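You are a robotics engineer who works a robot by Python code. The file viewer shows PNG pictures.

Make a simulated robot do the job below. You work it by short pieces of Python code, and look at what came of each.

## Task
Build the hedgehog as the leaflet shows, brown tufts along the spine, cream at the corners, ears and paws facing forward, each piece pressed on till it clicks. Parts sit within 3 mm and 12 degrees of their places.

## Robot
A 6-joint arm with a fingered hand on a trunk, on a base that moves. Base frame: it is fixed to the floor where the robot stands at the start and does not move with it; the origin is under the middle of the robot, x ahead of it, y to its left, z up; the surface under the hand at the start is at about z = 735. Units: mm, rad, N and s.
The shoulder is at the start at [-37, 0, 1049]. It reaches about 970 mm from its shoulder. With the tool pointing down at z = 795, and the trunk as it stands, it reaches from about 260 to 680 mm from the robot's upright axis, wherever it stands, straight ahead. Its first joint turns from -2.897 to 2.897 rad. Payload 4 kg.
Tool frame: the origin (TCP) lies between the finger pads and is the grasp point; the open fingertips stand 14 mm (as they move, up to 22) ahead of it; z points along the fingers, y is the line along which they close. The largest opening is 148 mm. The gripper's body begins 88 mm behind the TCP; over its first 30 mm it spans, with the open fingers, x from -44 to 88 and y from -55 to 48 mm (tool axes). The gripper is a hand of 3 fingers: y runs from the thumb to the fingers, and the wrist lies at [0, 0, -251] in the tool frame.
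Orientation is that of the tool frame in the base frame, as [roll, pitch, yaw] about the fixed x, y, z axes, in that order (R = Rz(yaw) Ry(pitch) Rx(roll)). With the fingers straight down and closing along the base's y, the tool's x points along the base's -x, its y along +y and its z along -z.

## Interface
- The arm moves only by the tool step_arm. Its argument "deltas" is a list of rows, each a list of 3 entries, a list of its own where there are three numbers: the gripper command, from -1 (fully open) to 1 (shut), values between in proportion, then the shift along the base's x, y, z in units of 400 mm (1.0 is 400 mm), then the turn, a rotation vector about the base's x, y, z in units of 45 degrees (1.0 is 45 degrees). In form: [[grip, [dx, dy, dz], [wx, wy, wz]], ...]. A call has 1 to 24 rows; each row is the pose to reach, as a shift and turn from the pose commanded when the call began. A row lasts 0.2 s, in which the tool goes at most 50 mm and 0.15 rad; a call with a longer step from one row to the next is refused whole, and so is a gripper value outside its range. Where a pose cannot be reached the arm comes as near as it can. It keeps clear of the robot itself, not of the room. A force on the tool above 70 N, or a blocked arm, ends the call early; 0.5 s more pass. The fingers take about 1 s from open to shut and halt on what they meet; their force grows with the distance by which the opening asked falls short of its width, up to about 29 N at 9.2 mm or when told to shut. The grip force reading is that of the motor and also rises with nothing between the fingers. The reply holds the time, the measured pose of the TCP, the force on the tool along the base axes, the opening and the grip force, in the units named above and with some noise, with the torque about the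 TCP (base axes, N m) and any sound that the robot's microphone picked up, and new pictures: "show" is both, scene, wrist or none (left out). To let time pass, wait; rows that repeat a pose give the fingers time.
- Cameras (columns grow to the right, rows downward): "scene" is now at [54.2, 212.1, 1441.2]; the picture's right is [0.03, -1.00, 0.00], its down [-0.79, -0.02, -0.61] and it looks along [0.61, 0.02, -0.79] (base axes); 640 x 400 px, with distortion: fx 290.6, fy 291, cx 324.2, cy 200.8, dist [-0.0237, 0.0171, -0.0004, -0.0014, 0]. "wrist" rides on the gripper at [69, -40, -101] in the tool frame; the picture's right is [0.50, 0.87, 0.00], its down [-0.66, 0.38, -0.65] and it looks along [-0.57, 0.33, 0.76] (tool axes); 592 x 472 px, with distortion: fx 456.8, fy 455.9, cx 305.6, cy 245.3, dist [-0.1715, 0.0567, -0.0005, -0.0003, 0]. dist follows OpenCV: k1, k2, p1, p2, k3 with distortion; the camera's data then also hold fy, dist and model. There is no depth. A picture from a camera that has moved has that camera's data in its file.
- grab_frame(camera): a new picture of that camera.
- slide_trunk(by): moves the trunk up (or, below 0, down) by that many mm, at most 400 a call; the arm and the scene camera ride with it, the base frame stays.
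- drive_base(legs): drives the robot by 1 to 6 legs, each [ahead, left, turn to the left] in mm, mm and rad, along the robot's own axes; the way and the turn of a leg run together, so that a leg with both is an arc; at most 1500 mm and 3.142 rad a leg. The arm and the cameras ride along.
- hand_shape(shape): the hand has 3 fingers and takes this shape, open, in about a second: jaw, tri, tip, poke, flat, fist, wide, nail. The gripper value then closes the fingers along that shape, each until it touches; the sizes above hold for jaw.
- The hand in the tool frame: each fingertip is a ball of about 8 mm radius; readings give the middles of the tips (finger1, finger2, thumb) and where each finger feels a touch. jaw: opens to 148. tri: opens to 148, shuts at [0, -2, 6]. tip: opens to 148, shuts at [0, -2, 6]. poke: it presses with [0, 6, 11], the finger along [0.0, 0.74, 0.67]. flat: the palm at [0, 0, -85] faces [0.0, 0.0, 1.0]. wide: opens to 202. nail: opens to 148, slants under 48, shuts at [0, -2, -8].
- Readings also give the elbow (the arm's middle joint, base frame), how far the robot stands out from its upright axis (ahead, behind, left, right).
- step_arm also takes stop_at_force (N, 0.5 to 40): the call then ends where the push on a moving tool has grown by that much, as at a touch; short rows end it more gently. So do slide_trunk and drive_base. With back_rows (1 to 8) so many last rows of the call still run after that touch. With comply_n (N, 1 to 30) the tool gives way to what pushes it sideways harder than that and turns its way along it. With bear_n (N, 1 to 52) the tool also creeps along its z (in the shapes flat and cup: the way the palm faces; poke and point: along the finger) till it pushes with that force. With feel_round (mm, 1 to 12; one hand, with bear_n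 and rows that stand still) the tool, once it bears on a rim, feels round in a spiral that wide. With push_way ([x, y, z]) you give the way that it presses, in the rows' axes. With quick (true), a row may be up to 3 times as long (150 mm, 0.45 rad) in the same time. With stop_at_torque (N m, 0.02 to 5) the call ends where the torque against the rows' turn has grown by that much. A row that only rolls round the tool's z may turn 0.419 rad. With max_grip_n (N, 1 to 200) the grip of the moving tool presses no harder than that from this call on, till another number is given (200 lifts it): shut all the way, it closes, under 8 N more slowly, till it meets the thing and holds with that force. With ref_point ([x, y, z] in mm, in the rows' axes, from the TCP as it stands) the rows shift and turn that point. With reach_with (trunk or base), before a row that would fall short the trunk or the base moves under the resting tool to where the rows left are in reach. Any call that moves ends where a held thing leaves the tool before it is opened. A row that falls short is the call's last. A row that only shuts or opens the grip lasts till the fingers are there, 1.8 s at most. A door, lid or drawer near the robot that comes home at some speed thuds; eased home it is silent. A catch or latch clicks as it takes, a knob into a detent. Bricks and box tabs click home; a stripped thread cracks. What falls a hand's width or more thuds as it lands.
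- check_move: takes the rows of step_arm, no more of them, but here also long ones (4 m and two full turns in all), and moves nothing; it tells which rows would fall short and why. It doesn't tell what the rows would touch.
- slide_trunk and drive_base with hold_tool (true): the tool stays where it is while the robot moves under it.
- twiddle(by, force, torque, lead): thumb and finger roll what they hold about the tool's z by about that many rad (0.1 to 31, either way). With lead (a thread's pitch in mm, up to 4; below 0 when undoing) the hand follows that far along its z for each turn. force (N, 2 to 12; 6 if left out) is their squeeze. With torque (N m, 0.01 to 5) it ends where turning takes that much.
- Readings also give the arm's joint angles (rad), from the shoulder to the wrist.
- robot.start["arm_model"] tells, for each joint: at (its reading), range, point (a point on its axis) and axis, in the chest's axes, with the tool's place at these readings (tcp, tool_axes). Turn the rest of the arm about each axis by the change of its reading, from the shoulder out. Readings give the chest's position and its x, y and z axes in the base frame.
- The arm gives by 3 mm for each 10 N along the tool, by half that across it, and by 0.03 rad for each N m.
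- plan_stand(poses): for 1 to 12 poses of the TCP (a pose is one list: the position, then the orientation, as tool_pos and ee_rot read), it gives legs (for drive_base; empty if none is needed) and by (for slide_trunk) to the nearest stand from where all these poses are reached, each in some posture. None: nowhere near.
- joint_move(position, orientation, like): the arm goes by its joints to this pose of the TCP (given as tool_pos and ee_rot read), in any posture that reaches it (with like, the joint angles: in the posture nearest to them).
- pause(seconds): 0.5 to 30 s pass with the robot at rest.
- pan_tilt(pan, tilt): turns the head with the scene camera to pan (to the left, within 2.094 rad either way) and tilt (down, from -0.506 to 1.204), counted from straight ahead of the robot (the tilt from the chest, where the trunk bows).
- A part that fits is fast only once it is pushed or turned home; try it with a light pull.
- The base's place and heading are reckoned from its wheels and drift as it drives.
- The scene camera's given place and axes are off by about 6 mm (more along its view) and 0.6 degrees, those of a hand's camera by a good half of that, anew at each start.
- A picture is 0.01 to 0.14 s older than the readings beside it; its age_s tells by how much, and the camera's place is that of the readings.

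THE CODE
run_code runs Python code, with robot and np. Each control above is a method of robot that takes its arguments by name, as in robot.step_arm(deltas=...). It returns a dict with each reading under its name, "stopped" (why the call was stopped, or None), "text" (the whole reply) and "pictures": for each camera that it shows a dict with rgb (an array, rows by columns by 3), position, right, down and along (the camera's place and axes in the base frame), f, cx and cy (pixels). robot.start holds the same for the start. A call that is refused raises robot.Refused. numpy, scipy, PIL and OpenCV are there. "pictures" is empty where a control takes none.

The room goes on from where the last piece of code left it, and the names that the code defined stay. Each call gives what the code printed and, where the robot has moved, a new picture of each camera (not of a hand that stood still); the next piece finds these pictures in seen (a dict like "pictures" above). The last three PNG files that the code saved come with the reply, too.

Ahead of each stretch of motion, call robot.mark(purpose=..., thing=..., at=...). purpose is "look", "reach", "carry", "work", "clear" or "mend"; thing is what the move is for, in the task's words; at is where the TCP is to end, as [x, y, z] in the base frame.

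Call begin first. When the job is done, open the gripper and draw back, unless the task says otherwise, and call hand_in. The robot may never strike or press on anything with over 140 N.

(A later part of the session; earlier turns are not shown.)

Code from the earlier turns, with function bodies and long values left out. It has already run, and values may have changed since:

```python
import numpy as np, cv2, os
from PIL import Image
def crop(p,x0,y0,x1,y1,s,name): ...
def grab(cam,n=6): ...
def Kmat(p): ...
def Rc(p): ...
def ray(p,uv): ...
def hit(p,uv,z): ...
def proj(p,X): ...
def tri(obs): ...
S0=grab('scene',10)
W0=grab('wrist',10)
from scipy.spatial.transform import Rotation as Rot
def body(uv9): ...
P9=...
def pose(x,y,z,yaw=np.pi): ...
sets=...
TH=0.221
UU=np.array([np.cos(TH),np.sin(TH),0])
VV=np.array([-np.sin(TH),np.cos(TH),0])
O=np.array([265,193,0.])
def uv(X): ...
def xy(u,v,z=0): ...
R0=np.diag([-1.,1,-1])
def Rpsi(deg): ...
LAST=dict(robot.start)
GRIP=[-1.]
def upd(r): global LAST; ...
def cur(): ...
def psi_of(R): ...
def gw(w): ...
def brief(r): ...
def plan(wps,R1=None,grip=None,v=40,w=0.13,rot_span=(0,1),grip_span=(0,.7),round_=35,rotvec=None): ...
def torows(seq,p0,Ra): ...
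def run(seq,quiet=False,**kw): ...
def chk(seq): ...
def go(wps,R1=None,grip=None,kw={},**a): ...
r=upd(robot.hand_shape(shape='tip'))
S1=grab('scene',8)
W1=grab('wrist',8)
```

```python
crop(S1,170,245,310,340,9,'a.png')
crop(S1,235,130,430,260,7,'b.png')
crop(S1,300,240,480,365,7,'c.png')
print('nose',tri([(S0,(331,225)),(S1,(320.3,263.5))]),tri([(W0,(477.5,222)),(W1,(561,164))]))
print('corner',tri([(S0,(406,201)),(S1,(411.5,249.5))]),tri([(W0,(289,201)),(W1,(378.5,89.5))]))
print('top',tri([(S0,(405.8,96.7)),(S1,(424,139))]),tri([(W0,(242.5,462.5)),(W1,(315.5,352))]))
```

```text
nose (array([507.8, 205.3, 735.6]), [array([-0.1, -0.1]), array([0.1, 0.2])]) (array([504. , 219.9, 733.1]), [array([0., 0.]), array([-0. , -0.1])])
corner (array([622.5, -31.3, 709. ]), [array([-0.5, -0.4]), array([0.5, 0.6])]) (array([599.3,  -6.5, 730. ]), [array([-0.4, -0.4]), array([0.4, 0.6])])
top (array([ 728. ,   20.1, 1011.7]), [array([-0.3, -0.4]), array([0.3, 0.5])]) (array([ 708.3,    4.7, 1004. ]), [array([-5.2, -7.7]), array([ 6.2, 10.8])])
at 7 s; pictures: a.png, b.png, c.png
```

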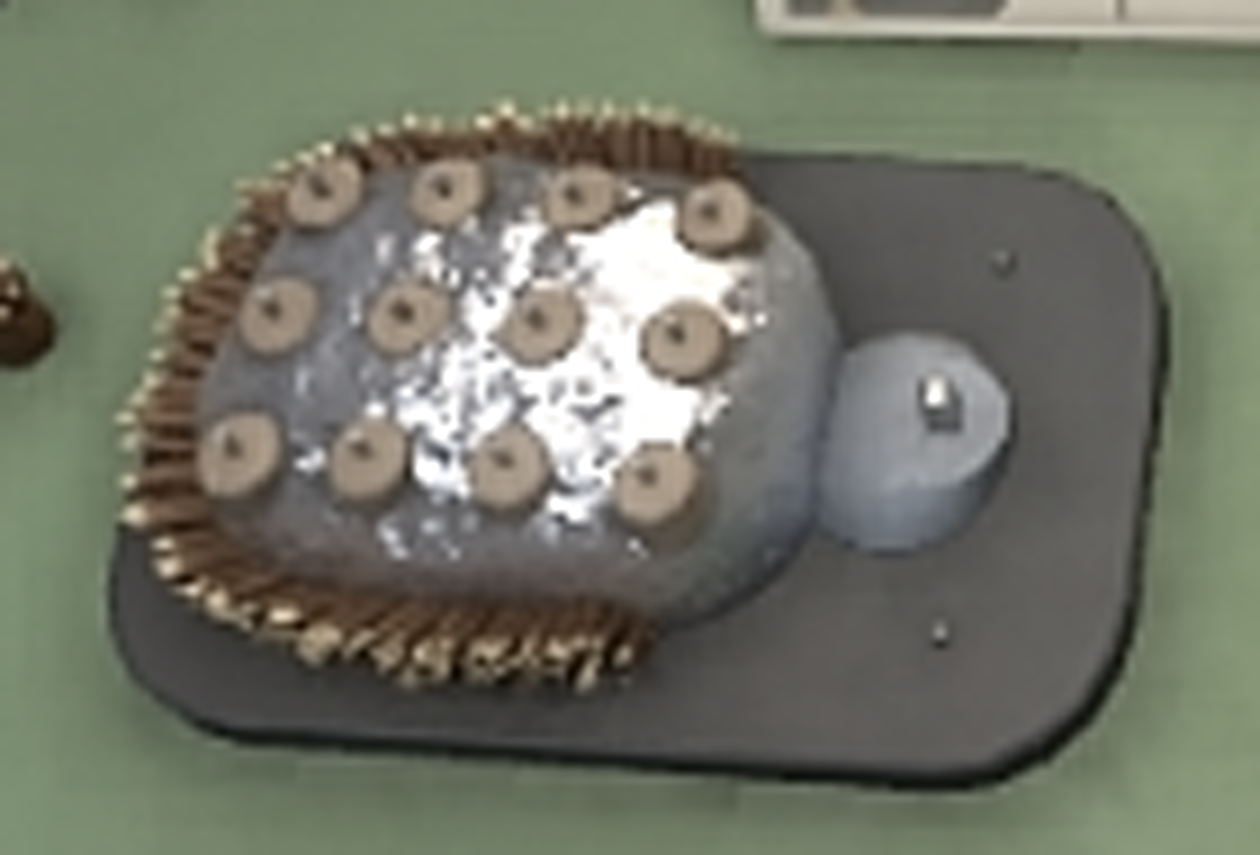

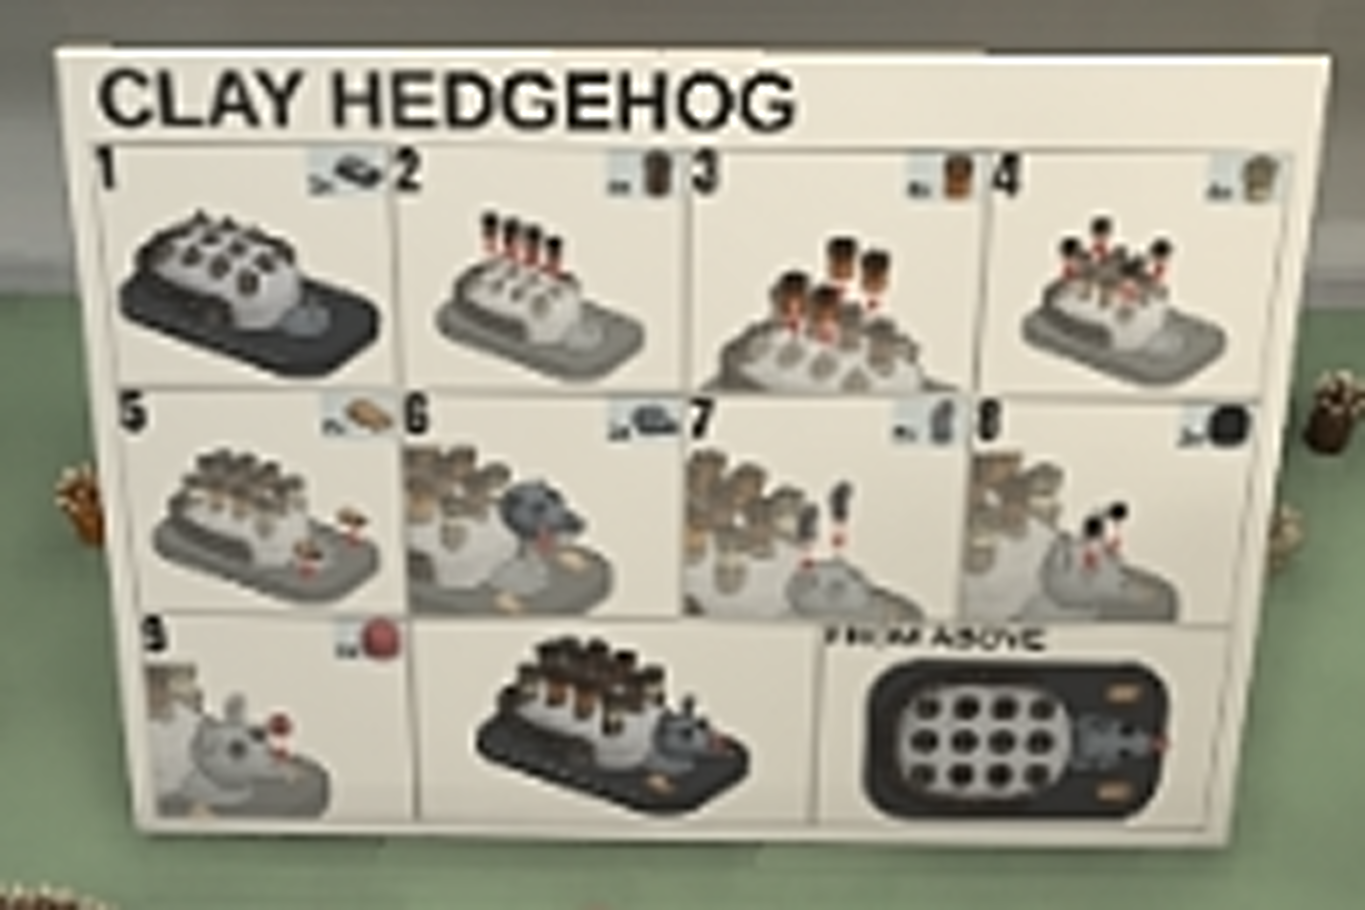

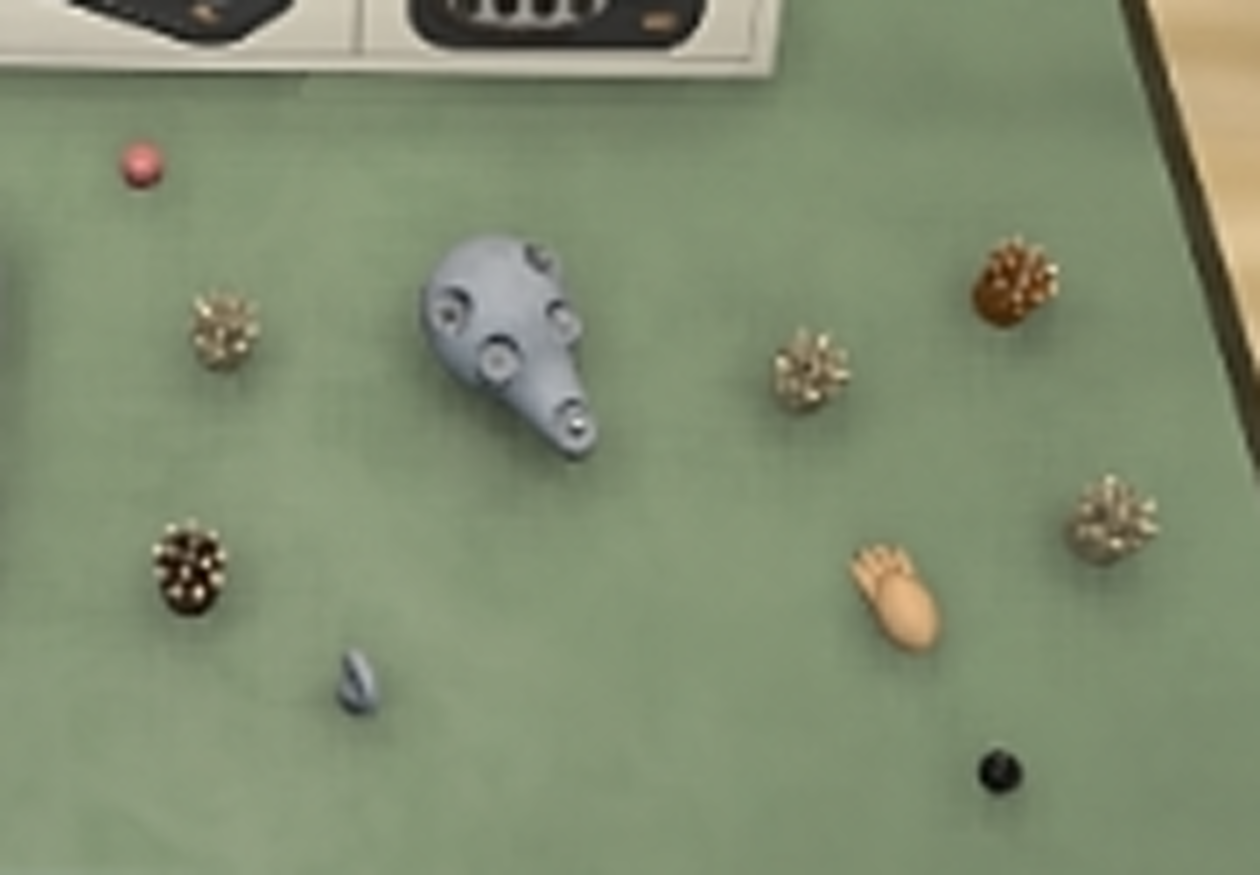

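```python
VIEWS={}
def snap(name,n=5):
    p=grab('wrist',n); p['tcp'],p['Rt']=cur(); p['tips']=np.array(LAST['fingertips']); VIEWS[name]=p; Image.fromarray(p['rgb']).save(f'v_{name}.png',compress_level=1); os.utime(f'v_{name}.png',(0,0)); return p
robot.mark(purpose='reach',thing='brown tuft',at=[366,152,750])
r=go([(372,140,880)],Rpsi(8),gw(50),v=45)
A=snap('a1')
print({k:v for k,v in A.items() if k!='rgb'})
print(r.keys())
crop(A,0,0,592,472,2,'a.png')
```

```text
10.0 | [371.6, 139.6, 877.4] | wrist_for [1.0, -0.3, -0.2] | moment [-0.01, 0.01, -0.03] | gripper_w 48.7 | finger_fo 0.1 | fingertip [[27.8, 16.0, 6.0], [-28.0, 15.9, 5.6], [0.4, -32.8, 5.7]] | joint ang [-0.651, 0.098, 0.0, 2.346, -0.199, 0.565, -0.681] | psi 8.1 z [-0.003  0.001 -1.   ]
   >> None ["joints allow a turn about the tool's z of: [3.665, -2.269]", 'stops so far: 1']
{'position': array([307.9,  90.8, 978.8]), 'right': array([-0.6,  0.8,  0. ]), 'down': array([0.6, 0.5, 0.7]), 'along': array([ 0.5,  0.4, -0.8]), 'f': 456.8, 'cx': 305.6, 'cy': 245.3, 'fy': 455.9, 'dist': array([-0.2,  0.1, -0. , -0. ,  0. ]), 'model': 'radial', 'age_s': 0.118, 'tcp': array([371.6, 139.6, 877.4]), 'Rt': array([[-1. , -0.1, -0. ],
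       [-0.1,  1. ,  0. ],
       [ 0. ,  0. , -1. ]]), 'tips': array([[ 27.8,  16. ,   6. ],
       [-28. ,  15.9,   5.6],
       [  0.4, -32.8,   5.7]])}
dict_keys(['stopped', 'text', 'clock', 'tool_pos', 'ee_rot', 'wrist_force', 'moment', 'gripper_width', 'finger_force', 'shape', 'fingertips', 'joint angles', 'elbow', "joints allow a turn about the tool's z of", 'trunk travel left (down, up)', 'robot x, y, heading', 'stands out', 'chest position', 'chest axes', 'head pan, tilt', 'stops so far', 'pictures'])
at 10 s; pictures: scene, wrist, a.png
```

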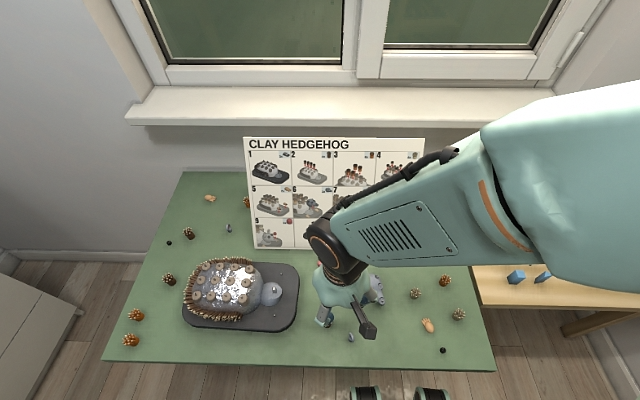

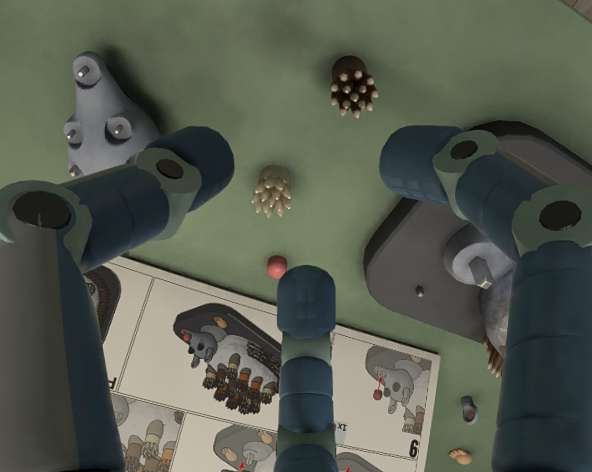

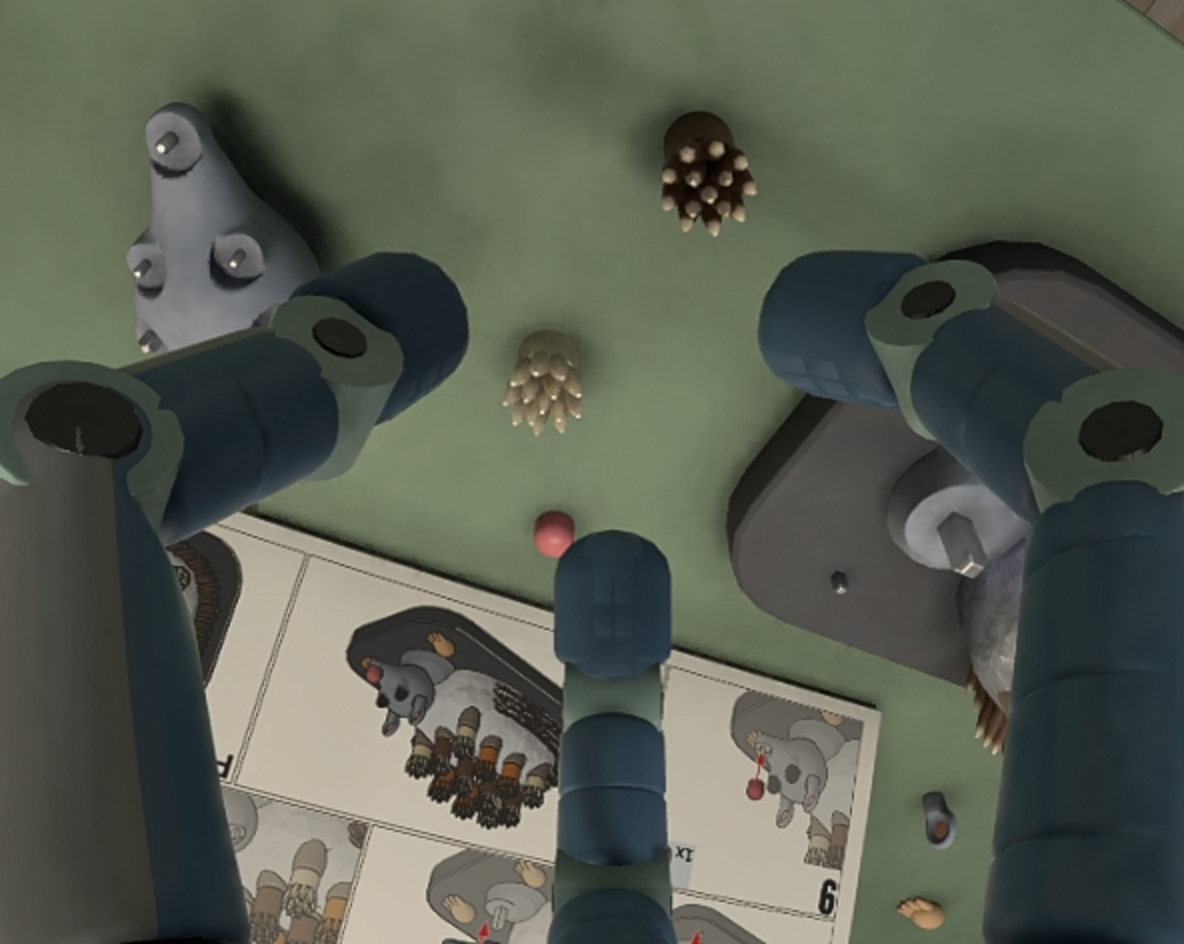

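```python
def zoom(p,c,half,s,name=None,marks=(),grid=True,gain=1.0):
    im=p['rgb']; x0,y0=int(round(c[0]))-half,int(round(c[1]))-half
    M=np.array([[s,0,(-x0+.5)*s-.5],[0,s,(-y0+.5)*s-.5]])
    out=cv2.warpAffine(im,M,(2*half*s,2*half*s),flags=cv2.INTER_CUBIC)
    if gain!=1: out=(255*(out/255.)**(1/gain)).astype(np.uint8)
    out=np.ascontiguousarray(out)
    T=lambda q:(np.array(q)@M[:,:2].T+M[:,2])
    if grid:
        st=10 if half<=60 else 20
        for x in range((x0//st+1)*st,x0+2*half,st):
            X=int(T((x,0))[0]); cv2.line(out,(X,0),(X,10),(255,255,0),1); cv2.putText(out,str(x),(X-12,22),0,.4,(255,255,0),1)
        for y in range((y0//st+1)*st,y0+2*half,st):
            Y=int(T((0,y))[1]); cv2.line(out,(0,Y),(10,Y),(255,255,0),1); cv2.putText(out,str(y),(12,Y+4),0,.4,(255,255,0),1)
    for m in marks:
        m=np.atleast_2d(m); q=T(m)
        if len(q)==1: cv2.drawMarker(out,tuple(int(round(a)) for a in q[0]),(255,0,255),cv2.MARKER_CROSS,9,1)
        else:
            for a in q: cv2.circle(out,tuple(int(round(b)) for b in a),1,(0,255,255),-1)
    if name: Image.fromarray(out).save(name)
    return out
def circ(c,r,n=48,R=np.eye(3)):
    t=np.linspace(0,2*np.pi,n,endpoint=False); return np.array(c)+(np.c_[np.cos(t),np.sin(t),0*t]*r)@R.T
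def tile(ims,name,cols=None):
    cols=cols or len(ims); h=max(i.shape[0] for i in ims); w=max(i.shape[1] for i in ims); rows=-(-len(ims)//cols)
    o=np.zeros((rows*h,cols*w,3),np.uint8)
    for k,i in enumerate(ims): o[k//cols*h:k//cols*h+i.shape[0],k%cols*w:k%cols*w+i.shape[1]]=i
    Image.fromarray(o).save(name)
for z in (730,735,740):print(z,hit(A,(349,73),z))
for z in (765,770,775):print(z,hit(A,(354.5,96.5),z))
c=hit(A,(349,73),735)
tile([zoom(A,(352,86),40,8,marks=[proj(A,circ(c,9))],gain=1.5),zoom(A,(272,190),40,8,gain=1.3)],'a.png')
print('nosepin',tri([(A,(81,73)),(W1,(548.5,26.5))]))
print('nose',tri([(A,(277,266.7)),(W1,(561,164))]),tri([(A,(277,266.7)),(W0,(477.5,222))]))
tile([zoom(A,(110,120),80,4),zoom(A,(440,270),80,4),zoom(A,(470,425),40,8)],'b.png')
```

```text
730 [362.  164.6 730. ]
735 [360.9 163.1 735. ]
740 [359.8 161.7 740. ]
765 [361.7 164.2 765. ]
770 [360.4 162.5 770. ]
775 [359.2 160.8 775. ]
nosepin (array([436.9,  49.1, 758.6]), [array([0.6, 2.2]), array([ 0.1, -1.2])])
nose (array([503.8, 218.8, 733.3]), [array([0.4, 1. ]), array([-0.2, -0.6])]) (array([502.9, 218. , 734.3]), [array([0.2, 0.9]), array([-0.1, -0.5])])
at 10 s; pictures: a.png, b.png
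```

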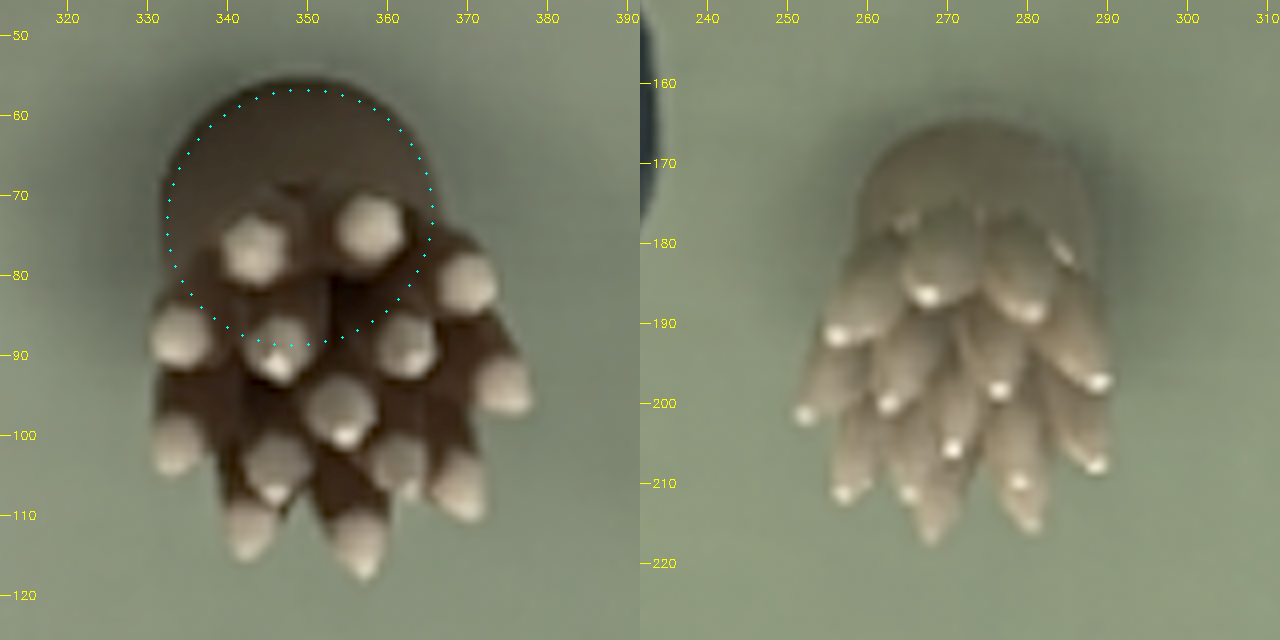

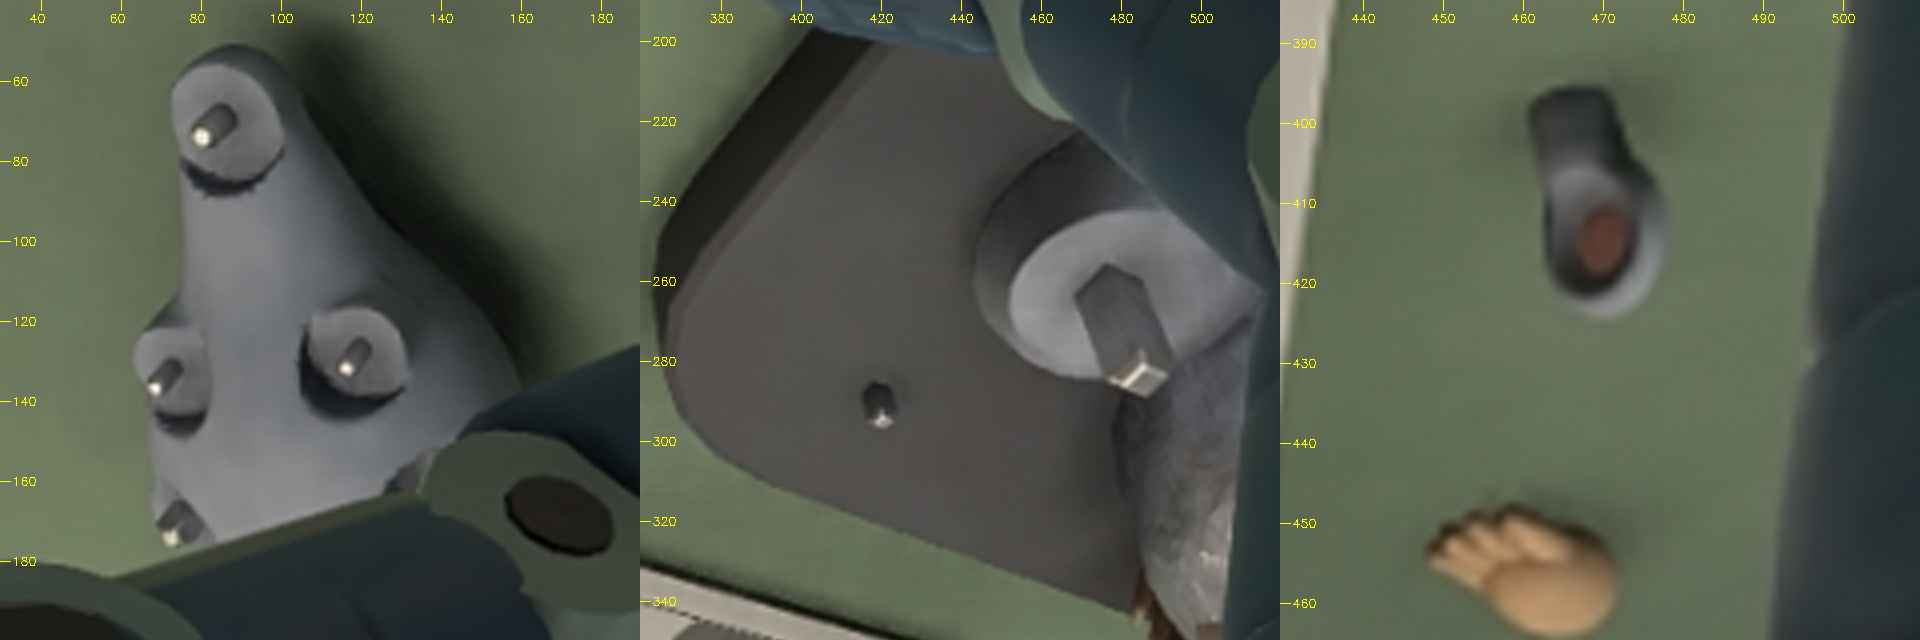

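```python
r=go([(361.5,163.5,800)],Rpsi(8),gw(44),v=30)
B=snap('a2')
def ball(p,c,r):
    d=np.array(c)-p['position']; d/=np.linalg.norm(d); a=np.cross(d,[0,0,1.]); a/=np.linalg.norm(a); b=np.cross(d,a)
    return proj(p,circ(c,r,R=np.array([a,b,d]).T))
tipsW=B['tcp']+B['tips']@B['Rt'].T
zoom(B,(306,190),150,4,'a.png',marks=[ball(B,t,8) for t in tipsW]+[proj(B,circ((361.5,163.5,732),9.5))],gain=1.5)
```

```text
11.7 | [362.9, 163.1, 801.0] | wrist_for [0.1, -0.2, -0.6] | moment [0.02, 0.02, 0.01] | gripper_w 44.3 | finger_fo 0.0 | fingertip [[26.3, 15.2, 6.8], [-26.1, 14.8, 6.6], [0.4, -30.0, 5.7]] | joint ang [-0.695, 0.326, 0.0, 2.344, -0.349, 0.349, -0.476] | psi 8.2 z [ 0.005  0.001 -1.   ]
   >> None ["joints allow a turn about the tool's z of: [3.491, -2.443]", 'stops so far: 1']
at 12 s; pictures: scene, wrist, a.png
```

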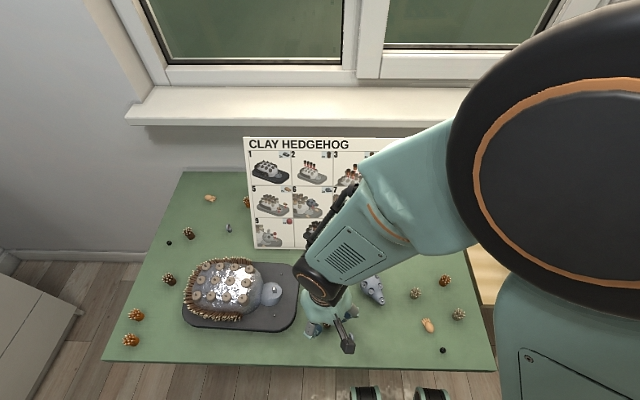

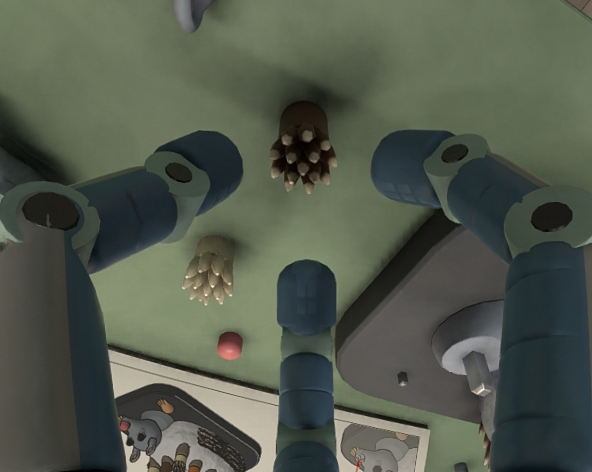

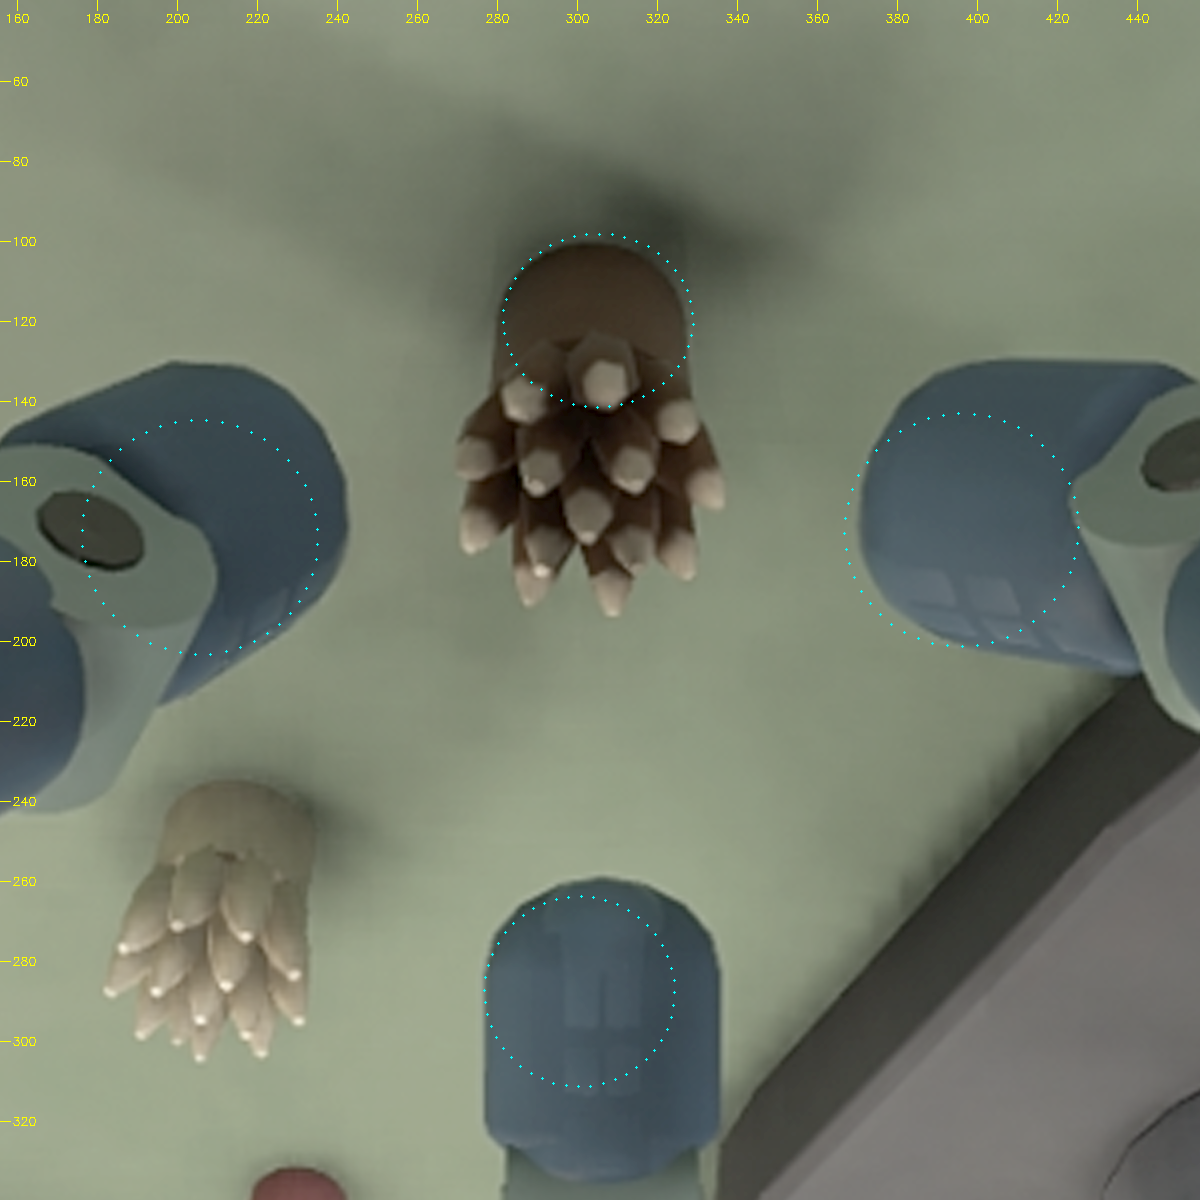

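```python
tile([zoom(B,(403,378),20,12),zoom(A,(419,291),20,12),zoom(B,(480,378),30,8),zoom(A,(480,272),30,8),zoom(B,(230,346),20,12),zoom(A,(277,267),20,12)],'a.png',3)
def tool_ray(p,q):
    return p['Rt'].T@(p['position']-p['tcp']),p['Rt'].T@ray(p,q)
print(tool_ray(B,(305.6,245.3)),tool_ray(A,(305.6,245.3)))
for nm,az,qs in (('thumb',-90,[(178.5,172.5),(50.5,211)]),('f1',30,[(455,153),(552,217)])):
    e=np.array([np.cos(np.radians(az)),np.sin(np.radians(az)),0]); n=np.cross([0,0,1],e)
    for q in qs:
        o,d=tool_ray(B,np.array(q)-[5.5,-3]); sg=np.sign(o@n)
        t=(sg*9-o@n)/(d@n); X=o+t*d; print(nm,'r',X@e,'z',X[2])
```

```text
(array([  71. ,  -39.2, -100.5]), array([-0.6,  0.3,  0.8])) (array([  70.3,  -39.2, -101.3]), array([-0.6,  0.3,  0.8]))
thumb r 38.065582867515026 z -13.335030225369678
thumb r 56.148448104490996 z -39.63616983174044
f1 r 44.77296420126175 z -10.290194181380784
f1 r 55.009423710910426 z -40.72690509936517
at 12 s; pictures: a.png
```

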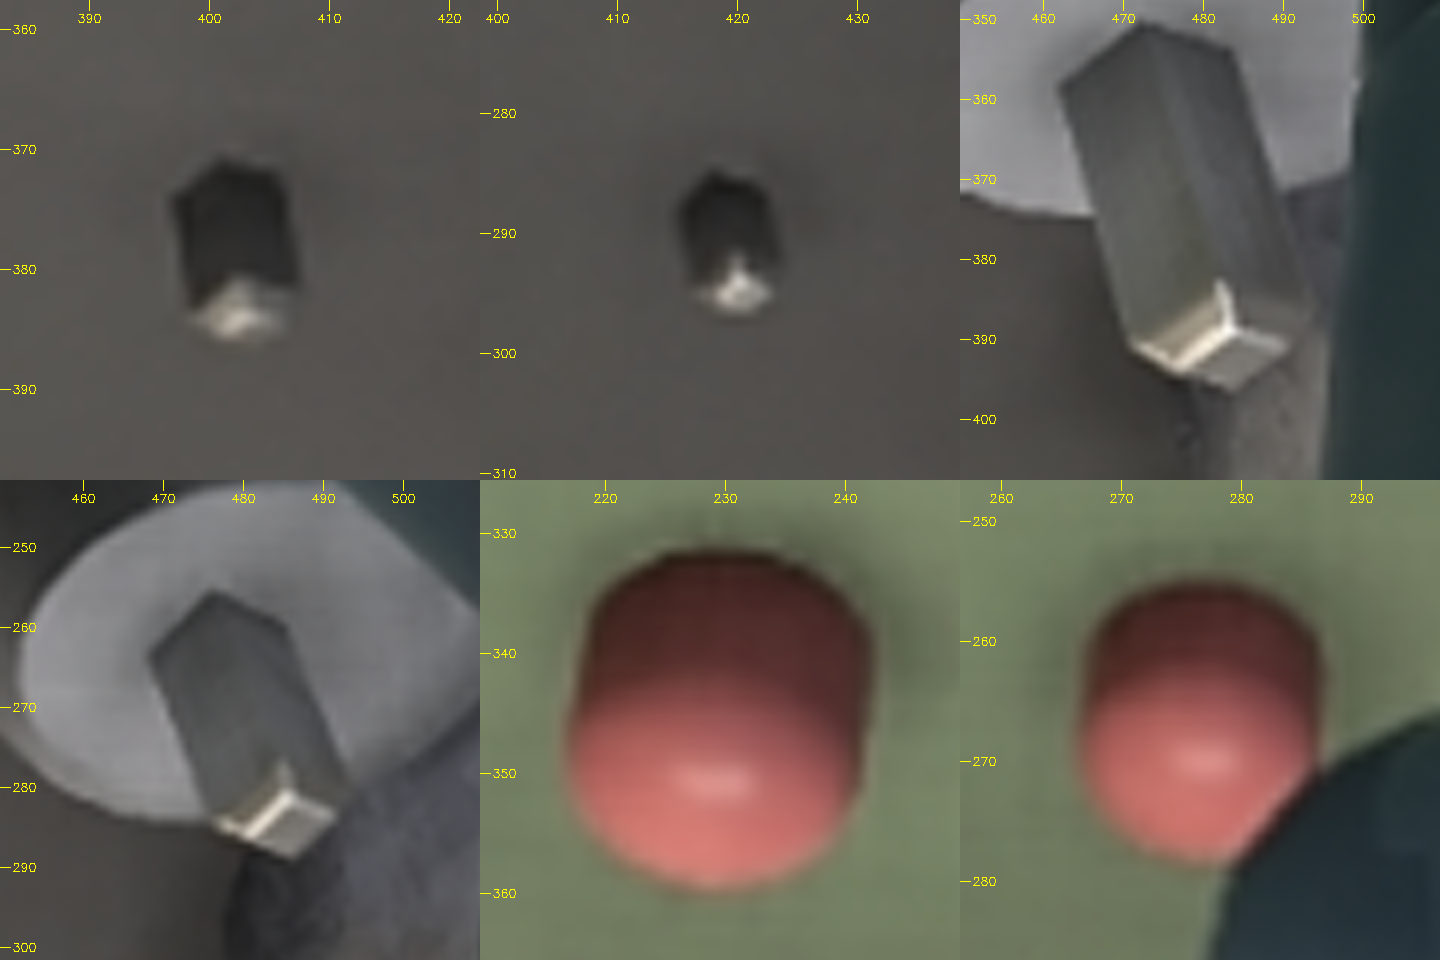

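```python
np.set_printoptions(precision=2,suppress=True,linewidth=170)
for i in range(4):
    r=robot.grab_frame(camera='wrist'); p=r['pictures']['wrist']; print(p['position'],np.array2string(np.r_[p['right'],p['along']],precision=4),list(r.keys()))
print(LAST['pictures'].keys(), LAST['ee_rot'])
for p,t,e in ((W0,robot.start['tool_pos'],robot.start['ee_rot']),(W1,[576.0, -131.3, 1089.4],[-3.141, 0.0, -2.922])):
    p['tcp']=np.array(t); p['Rt']=Rot.from_euler('xyz',e).as_matrix()
for p in (W0,W1,A,B):
    print(p['Rt'].T@(p['position']-p['tcp']), np.array2string((p['Rt'].T@Rc(p)).T.ravel(),precision=4))
```

```text
[297.8 114.  901.1] [-0.6185  0.7858 -0.0018  0.5166  0.405  -0.7544] ['stopped', 'text', 'taken', 'pictures']
[297.8 114.  901.1] [-0.6185  0.7858 -0.0018  0.5166  0.405  -0.7544] ['stopped', 'text', 'taken', 'pictures']
[297.8 114.  901.1] [-0.6185  0.7858 -0.0018  0.5166  0.405  -0.7544] ['stopped', 'text', 'taken', 'pictures']
[297.8 114.  901.1] [-0.6185  0.7858 -0.0018  0.5166  0.405  -0.7544] ['stopped', 'text', 'taken', 'pictures']
dict_keys([]) [3.141, 0.005, -2.998]
[ 70.52 -38.6  -99.85] [ 0.4991  0.8666 -0.0011 -0.6558  0.3769 -0.6541 -0.5664  0.3271  0.7564]
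[  69.88  -40.92 -100.38] [ 0.4994  0.8664 -0.0002 -0.655   0.3774 -0.6547 -0.5671  0.3271  0.7559]
[  70.25  -39.16 -101.25] [ 0.5004  0.8658  0.0003 -0.6553  0.379  -0.6534 -0.5659  0.3268  0.757 ]
[  70.95  -39.22 -100.48] [ 0.4997  0.8662 -0.0002 -0.6562  0.3784 -0.6529 -0.5655  0.3264  0.7574]
at 12 s; pictures: none, as the robot has not moved
```

```python
print(W0['position'],robot.start['pictures']['wrist']['position'])
F={'pawF':((420.2,294.8),(402.3,384.3)),'nk_bf':((476.2,255.5),(473,350.7)),'nk_bl':((468,263.7),(462,358.7)),'nk_tf':((485.4,280.8),(483.5,388.7)),'nk_tb':((486,288.8),(483.5,396.2)),
'nose':((276.5,268.3),(229.2,347.2)),'tip':((354.8,101.5),(302.7,175.5)),'base':((349,72.5),(303.7,121.5)),'crtip':((270.7,206),(205.7,295.3)),'crbase':((273.2,177.5),(215.5,249))}
for k,(a,b) in F.items(): print(k,tri([(A,a),(B,b)]))
def fit_circle(p,c0,z,r0,arc=None,sign=1,n=40,w=5,chan=None,fix_r=False,show=False,Rm=np.eye(3)):
    """fit a horizontal circle to the strongest edge along its outline; arc=(a0,a1) deg relative to the way to the camera"""
    from scipy.ndimage import map_coordinates,gaussian_filter
    from scipy.optimize import least_squares
    im=gaussian_filter(p['rgb'].astype(float),(.6,.6,0)); c=np.array([c0[0],c0[1],z],float); r=r0
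    for it in range(4):
        dcam=Rm.T@(p['position']-c); a0=np.arctan2(dcam[1],dcam[0])
        t=a0+np.radians(np.linspace(*(arc or(-180,171)),n)); e=np.c_[np.cos(t),np.sin(t),0*t]@Rm.T
        q=proj(p,c+e*r); nq=proj(p,c+e*(r+.5))-q; tq=proj(p,c+e*r+.3*np.cross(Rm[:,2],e))-q
        nn=np.c_[tq[:,1],-tq[:,0]]; nn/=np.linalg.norm(nn,axis=1)[:,None]; nn*=np.sign((nn*nq).sum(1))[:,None]
        s=np.arange(-w,w+.01,.1); G=q[:,None]+s[None,:,None]*nn[:,None]
        V=np.stack([map_coordinates(im[...,k],[G[...,1],G[...,0]],order=3,mode='nearest') for k in range(3)],-1)
        D=np.gradient(V,axis=1); g=np.linalg.norm(D,axis=2) if chan is None else D@np.array(chan,float)
        E=q+s[g.argmax(1)][:,None]*nn
        def res(x): return ((proj(p,c+Rm@np.array([x[0],x[1],0])+e*(r0 if fix_r else x[2]))-E)*nn).sum(1)
        o=least_squares(res,[0,0,r],loss='soft_l1',f_scale=.3); c=c+Rm@np.array([o.x[0],o.x[1],0]); r=r0 if fix_r else o.x[2]; w=max(2,w*.6)
    return c,r,np.median(np.abs(o.fun))
for z in (726,730,734):
    print(z,fit_circle(A,hit(A,(349,72.5),z),z,9.7,(-85,85)),fit_circle(B,hit(B,(303.7,121.5),z),z,9.7,(-85,85)))
```

```text
[ 308.6 -151.2 1189.3] [ 308.6 -151.2 1189.3]
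pawF (array([441.03, 297.2 , 762.15]), [array([-1. , -0.2]), array([1.2, 0.3])])
nk_bf (array([388.4 , 289.06, 772.87]), [array([-0.8, -0. ]), array([1. , 0.1])])
nk_bl (array([396.47, 291.07, 772.16]), [array([-0.9, -0.1]), array([1.1, 0.1])])
nk_tf (array([389.91, 291.08, 792.72]), [array([-0.8, -0. ]), array([1. , 0.1])])
nk_tb (array([394.04, 297.09, 792.66]), [array([-1., -0.]), array([1.3, 0.1])])
nose (array([499.8 , 215.22, 739.3 ]), [array([-0.3, -0.2]), array([0.4, 0.2])])
tip (array([360.79, 162.2 , 775.69]), [array([-0.2, -0.1]), array([0.2, 0.2])])
base (array([360.07, 161.9 , 737.85]), [array([-0.3, -0.3]), array([0.4, 0.3])])
crtip (array([440.54, 170.2 , 765.83]), [array([0., 0.]), array([-0., -0.])])
crbase (array([440.89, 170.16, 734.82]), [array([-0., -0.]), array([0., 0.])])
726 (array([362.57, 165.27, 726.  ]), np.float64(9.72377690864853), np.float64(0.07547351761859136)) (array([364.93, 165.23, 726.  ]), np.float64(9.858284260347025), np.float64(0.09241649464329833))
730 (array([361.71, 164.1 , 730.  ]), np.float64(9.575152217140099), np.float64(0.08103043287671452)) (array([363.39, 164.06, 730.  ]), np.float64(9.635983097211636), np.float64(0.09241664583767246))
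734 (array([360.86, 162.93, 734.  ]), np.float64(9.435461826524634), np.float64(0.04772645349749471)) (array([361.85, 162.88, 734.  ]), np.float64(9.402826941015384), np.float64(0.04969962231329961))
at 12 s; pictures: none, as the robot has not moved
```

```python
M_GIVEN=np.array([70.0,-39.7,-100.7])
_a=np.radians(-30); _r=np.array([-np.sin(_a),np.cos(_a),0]); _al=np.array([-0.5663,0.3269,0.7566]); _al-=_r*(_al@_r); _al/=np.linalg.norm(_al)
RM_GIVEN=np.array([_r,np.cross(_al,_r),_al]).T
CAL=dict(m=np.array([69.3,-40.1,-101.]),rv=np.zeros(3))
def fixcam(p):
    if 'raw' not in p:
        p['raw']=dict(position=p['position'].copy(),Rc=Rc(p),tcp=p['tcp'].copy(),Rt=p['Rt'].copy())
    w=p['raw']; Rt=Rot.from_matrix([w['Rc']@RM_GIVEN.T,w['Rt']]).mean().as_matrix()
    t=.5*(w['tcp']+w['position']-Rt@M_GIVEN)+p.get('dt',0)
    p['tcp'],p['Rt']=t,Rt; p['position']=t+Rt@CAL['m']; C=Rt@RM_GIVEN@Rot.from_rotvec(CAL['rv']).as_matrix()
    p['right'],p['down'],p['along']=C.T; return p
EST=[None,None,None]
def cur():
    if EST[0] is LAST: return EST[1].copy(),EST[2].copy()
    return np.array(LAST['tool_pos'],float),Rot.from_euler('xyz',LAST['ee_rot']).as_matrix()
def snap(name,n=4):
    p=grab('wrist',n); p['tcp']=np.array(LAST['tool_pos'],float); p['Rt']=Rot.from_euler('xyz',LAST['ee_rot']).as_matrix(); p['tips']=np.array(LAST['fingertips'])
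    p['base']=tuple(LAST['robot x, y, heading']); fixcam(p); VIEWS[name]=p; EST[:]=[LAST,p['tcp'],p['Rt']]; return p
for p in (W0,W1,A,B): fixcam(p)
EST[:]=[LAST,B['tcp'],B['Rt']]
ZT=734
c,rr,e=fit_circle(B,hit(B,(303.7,121.5),ZT),ZT,9.5,(-85,85)); print(c,rr,e,B['tcp'])
d=B['position']-c; d[2]=0; d/=np.linalg.norm(d)
print([ (h,proj(B,c+d*9.5+[0,0,h])[0].round(1)) for h in (14,16,18,20)])
g=np.array([c[0],c[1],ZT+15+6])
r=go([g],Rpsi(8),None,v=20)
robot.mark(purpose='reach',thing='brown tuft',at=list(g))
r=upd(robot.step_arm(deltas=[[1,[0,0,0],[0,0,0]]],max_grip_n=18)); GRIP[0]=1; print(r['text'])
C=snap('a3')
zoom(C,(306,190),100,6,'a.png',gain=1.5)
```

```text
[363.41 162.65 734.  ] 9.431346818365688 0.09769844593329216 [362.37 163.25 800.86]
[(14, array([303.4, 115.3])), (16, array([303.4, 117.7])), (18, array([303.3, 120.1])), (20, array([303.3, 122.6]))]
13.0 | [362.3, 162.1, 757.5] | wrist_for [0.5, -0.1, -0.4] | moment [0.0, 0.01, -0.02] | gripper_w 44.3 | finger_fo 0.1 | fingertip [[26.3, 15.2, 6.8], [-26.1, 14.8, 6.6], [0.4, -30.0, 5.7]] | joint ang [-0.677, 0.456, 0.0, 2.334, -0.501, 0.239, -0.328] | psi 7.8 z [ 0.001  0.002 -1.   ]
   >> None ["joints allow a turn about the tool's z of: [3.316, -2.618]", 'stops so far: 1']
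clock: 14.5
tool_pos: [362.3, 162.0, 757.6]
ee_rot: [3.14, 0.001, -3.006]
wrist_force: [0.0, 0.9, 0.3]
mean force: [0.07, 0.08, 0.24]
moment: [-0.01, 0.03, 0.02]
gripper_width: 15.0
finger_force: 13.3
shape: tip
fingertips: [[12.9, 8.5, 6.5], [-12.1, 7.4, 4.1], [-0.3, -15.0, 6.1]]
touch: [[9.1, 4.6, 6.1], [-6.6, 5.3, 6.5], [0.4, -10.3, 5.0]]
joint angles: [-0.677, 0.454, 0.0, 2.334, -0.501, 0.239, -0.328]
elbow: [321.9, 54.8, 1337.4]
joints allow a turn about the tool's z of: [3.316, -2.618]
trunk travel left (down, up): [-200.0, 117.0]
robot x, y, heading: [180.6, -107.0, 0.221]
stands out: [292.0, 309.0, 332.0, 260.0]
chest position: [115.7, -118.4, 1054.2]
chest axes: [[0.9603, 0.2143, -0.1788], [-0.2179, 0.976, 0.0], [0.1745, 0.039, 0.9839]]
head pan, tilt: [0.028, 0.918]
stops so far: 1
at 14 s; pictures: scene, wrist, a.png
```

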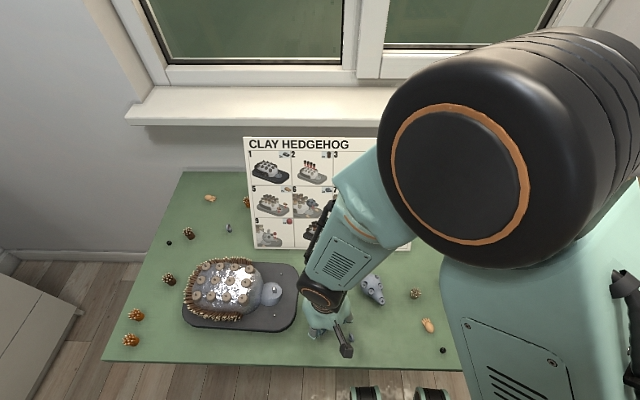

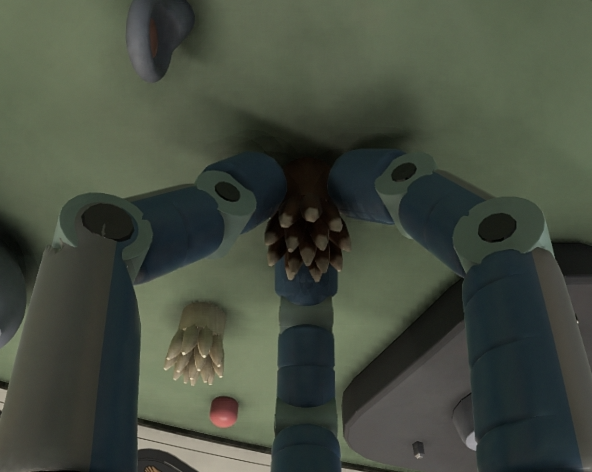

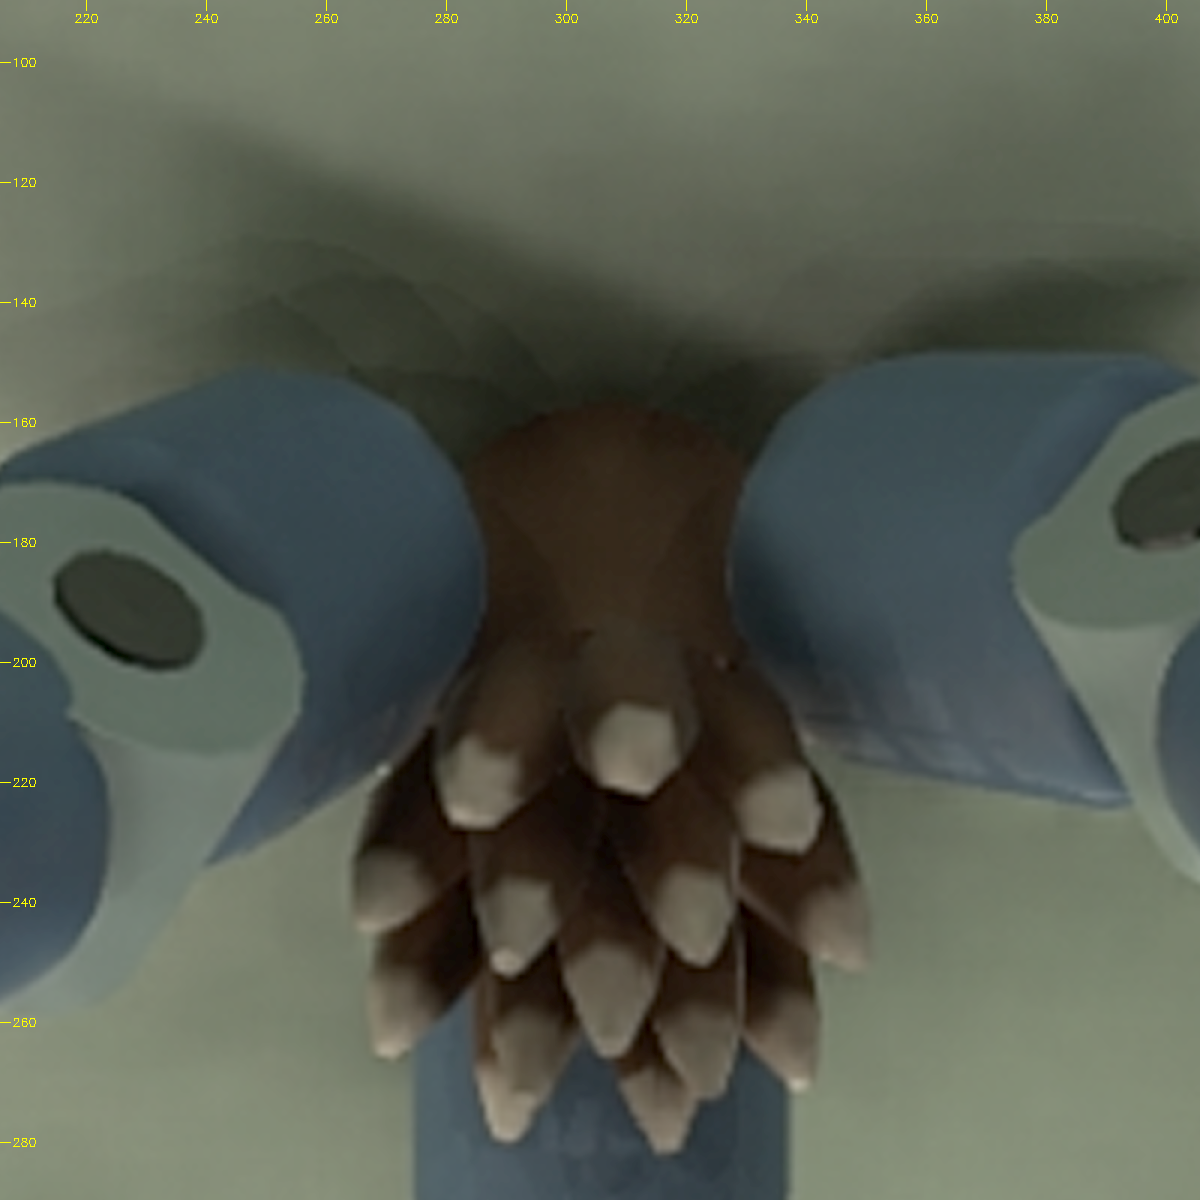

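```python
for z in (730,734,738):
    c,rr,e=fit_circle(C,hit(C,(308,183),z),z,9.5,(-45,45),fix_r=True,n=24); print(z,c,rr,e,C['Rt'].T@(c-C['tcp']))
print('tip',tri([(A,(354.8,101.5)),(B,(302.7,175.5)),(C,(307.3,265.5))]))
tile([zoom(C,(419,450),20,12),zoom(C,(224,412),20,12),zoom(C,(195,345),48,5),zoom(C,(160,42),48,5),zoom(B,(209,270),48,5),zoom(A,(272,192),48,5)],'a.png',3)
def s9(q): return (170+(q[0]+.5)/9-.5,245+(q[1]+.5)/9-.5)
Q9=[(324,192),(448,192),(581,198),(714,216),(278,316),(407,318),(543,323),(684,341),(238,455),(369,460),(511,467),(656,483)]
for a,b in zip(P9,Q9):
    print(tri([(S0,body(a)),(S1,s9(b))])[0],hit(S1,s9(b),810))
print('pawF',hit(S1,s9((1000,260)),762),'neck',hit(S1,s9((936,390)),793),'br3',hit(S1,(326.8,323.5),734))
```

```text
730 [364.95 164.66 730.  ] 9.5 0.2513089197137446 [-2.31  1.62 27.3 ]
734 [363.19 163.32 734.  ] 9.5 0.21461303930704945 [-0.38  0.54 23.3 ]
738 [361.46 161.89 738.  ] 9.5 0.2557035781706575 [ 1.52 -0.64 19.3 ]
tip (array([362.26, 162.3 , 774.64]), [array([-0.1,  0.5]), array([ 1.2, -1.3]), array([-1.3,  0.9])])
[401.14 452.79 812.87] [402.54 454.94 810.  ]
[406.08 417.43 821.95] [410.53 423.6  810.  ]
[413.81 384.82 819.47] [417.54 389.31 810.  ]
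[418.84 351.09 815.62] [421.4  353.83 810.  ]
[367.13 446.43 816.66] [369.03 449.95 810.  ]
[373.29 412.77 820.29] [376.62 418.08 810.  ]
[380.29 379.25 820.36] [383.9  384.21 810.  ]
[385.63 344.74 818.19] [388.3  347.86 810.  ]
[333.63 440.32 812.35] [334.44 441.95 810.  ]
[339.03 406.06 818.66] [341.26 410.29 810.  ]
[346.6  373.29 815.22] [348.26 375.91 810.  ]
[351.84 338.01 814.21] [353.36 340.06 810.  ]
pawF [446.46 290.64 762.  ] neck [397.46 286.76 793.  ] br3 [366.52 153.07 734.  ]
at 14 s; pictures: a.png
```

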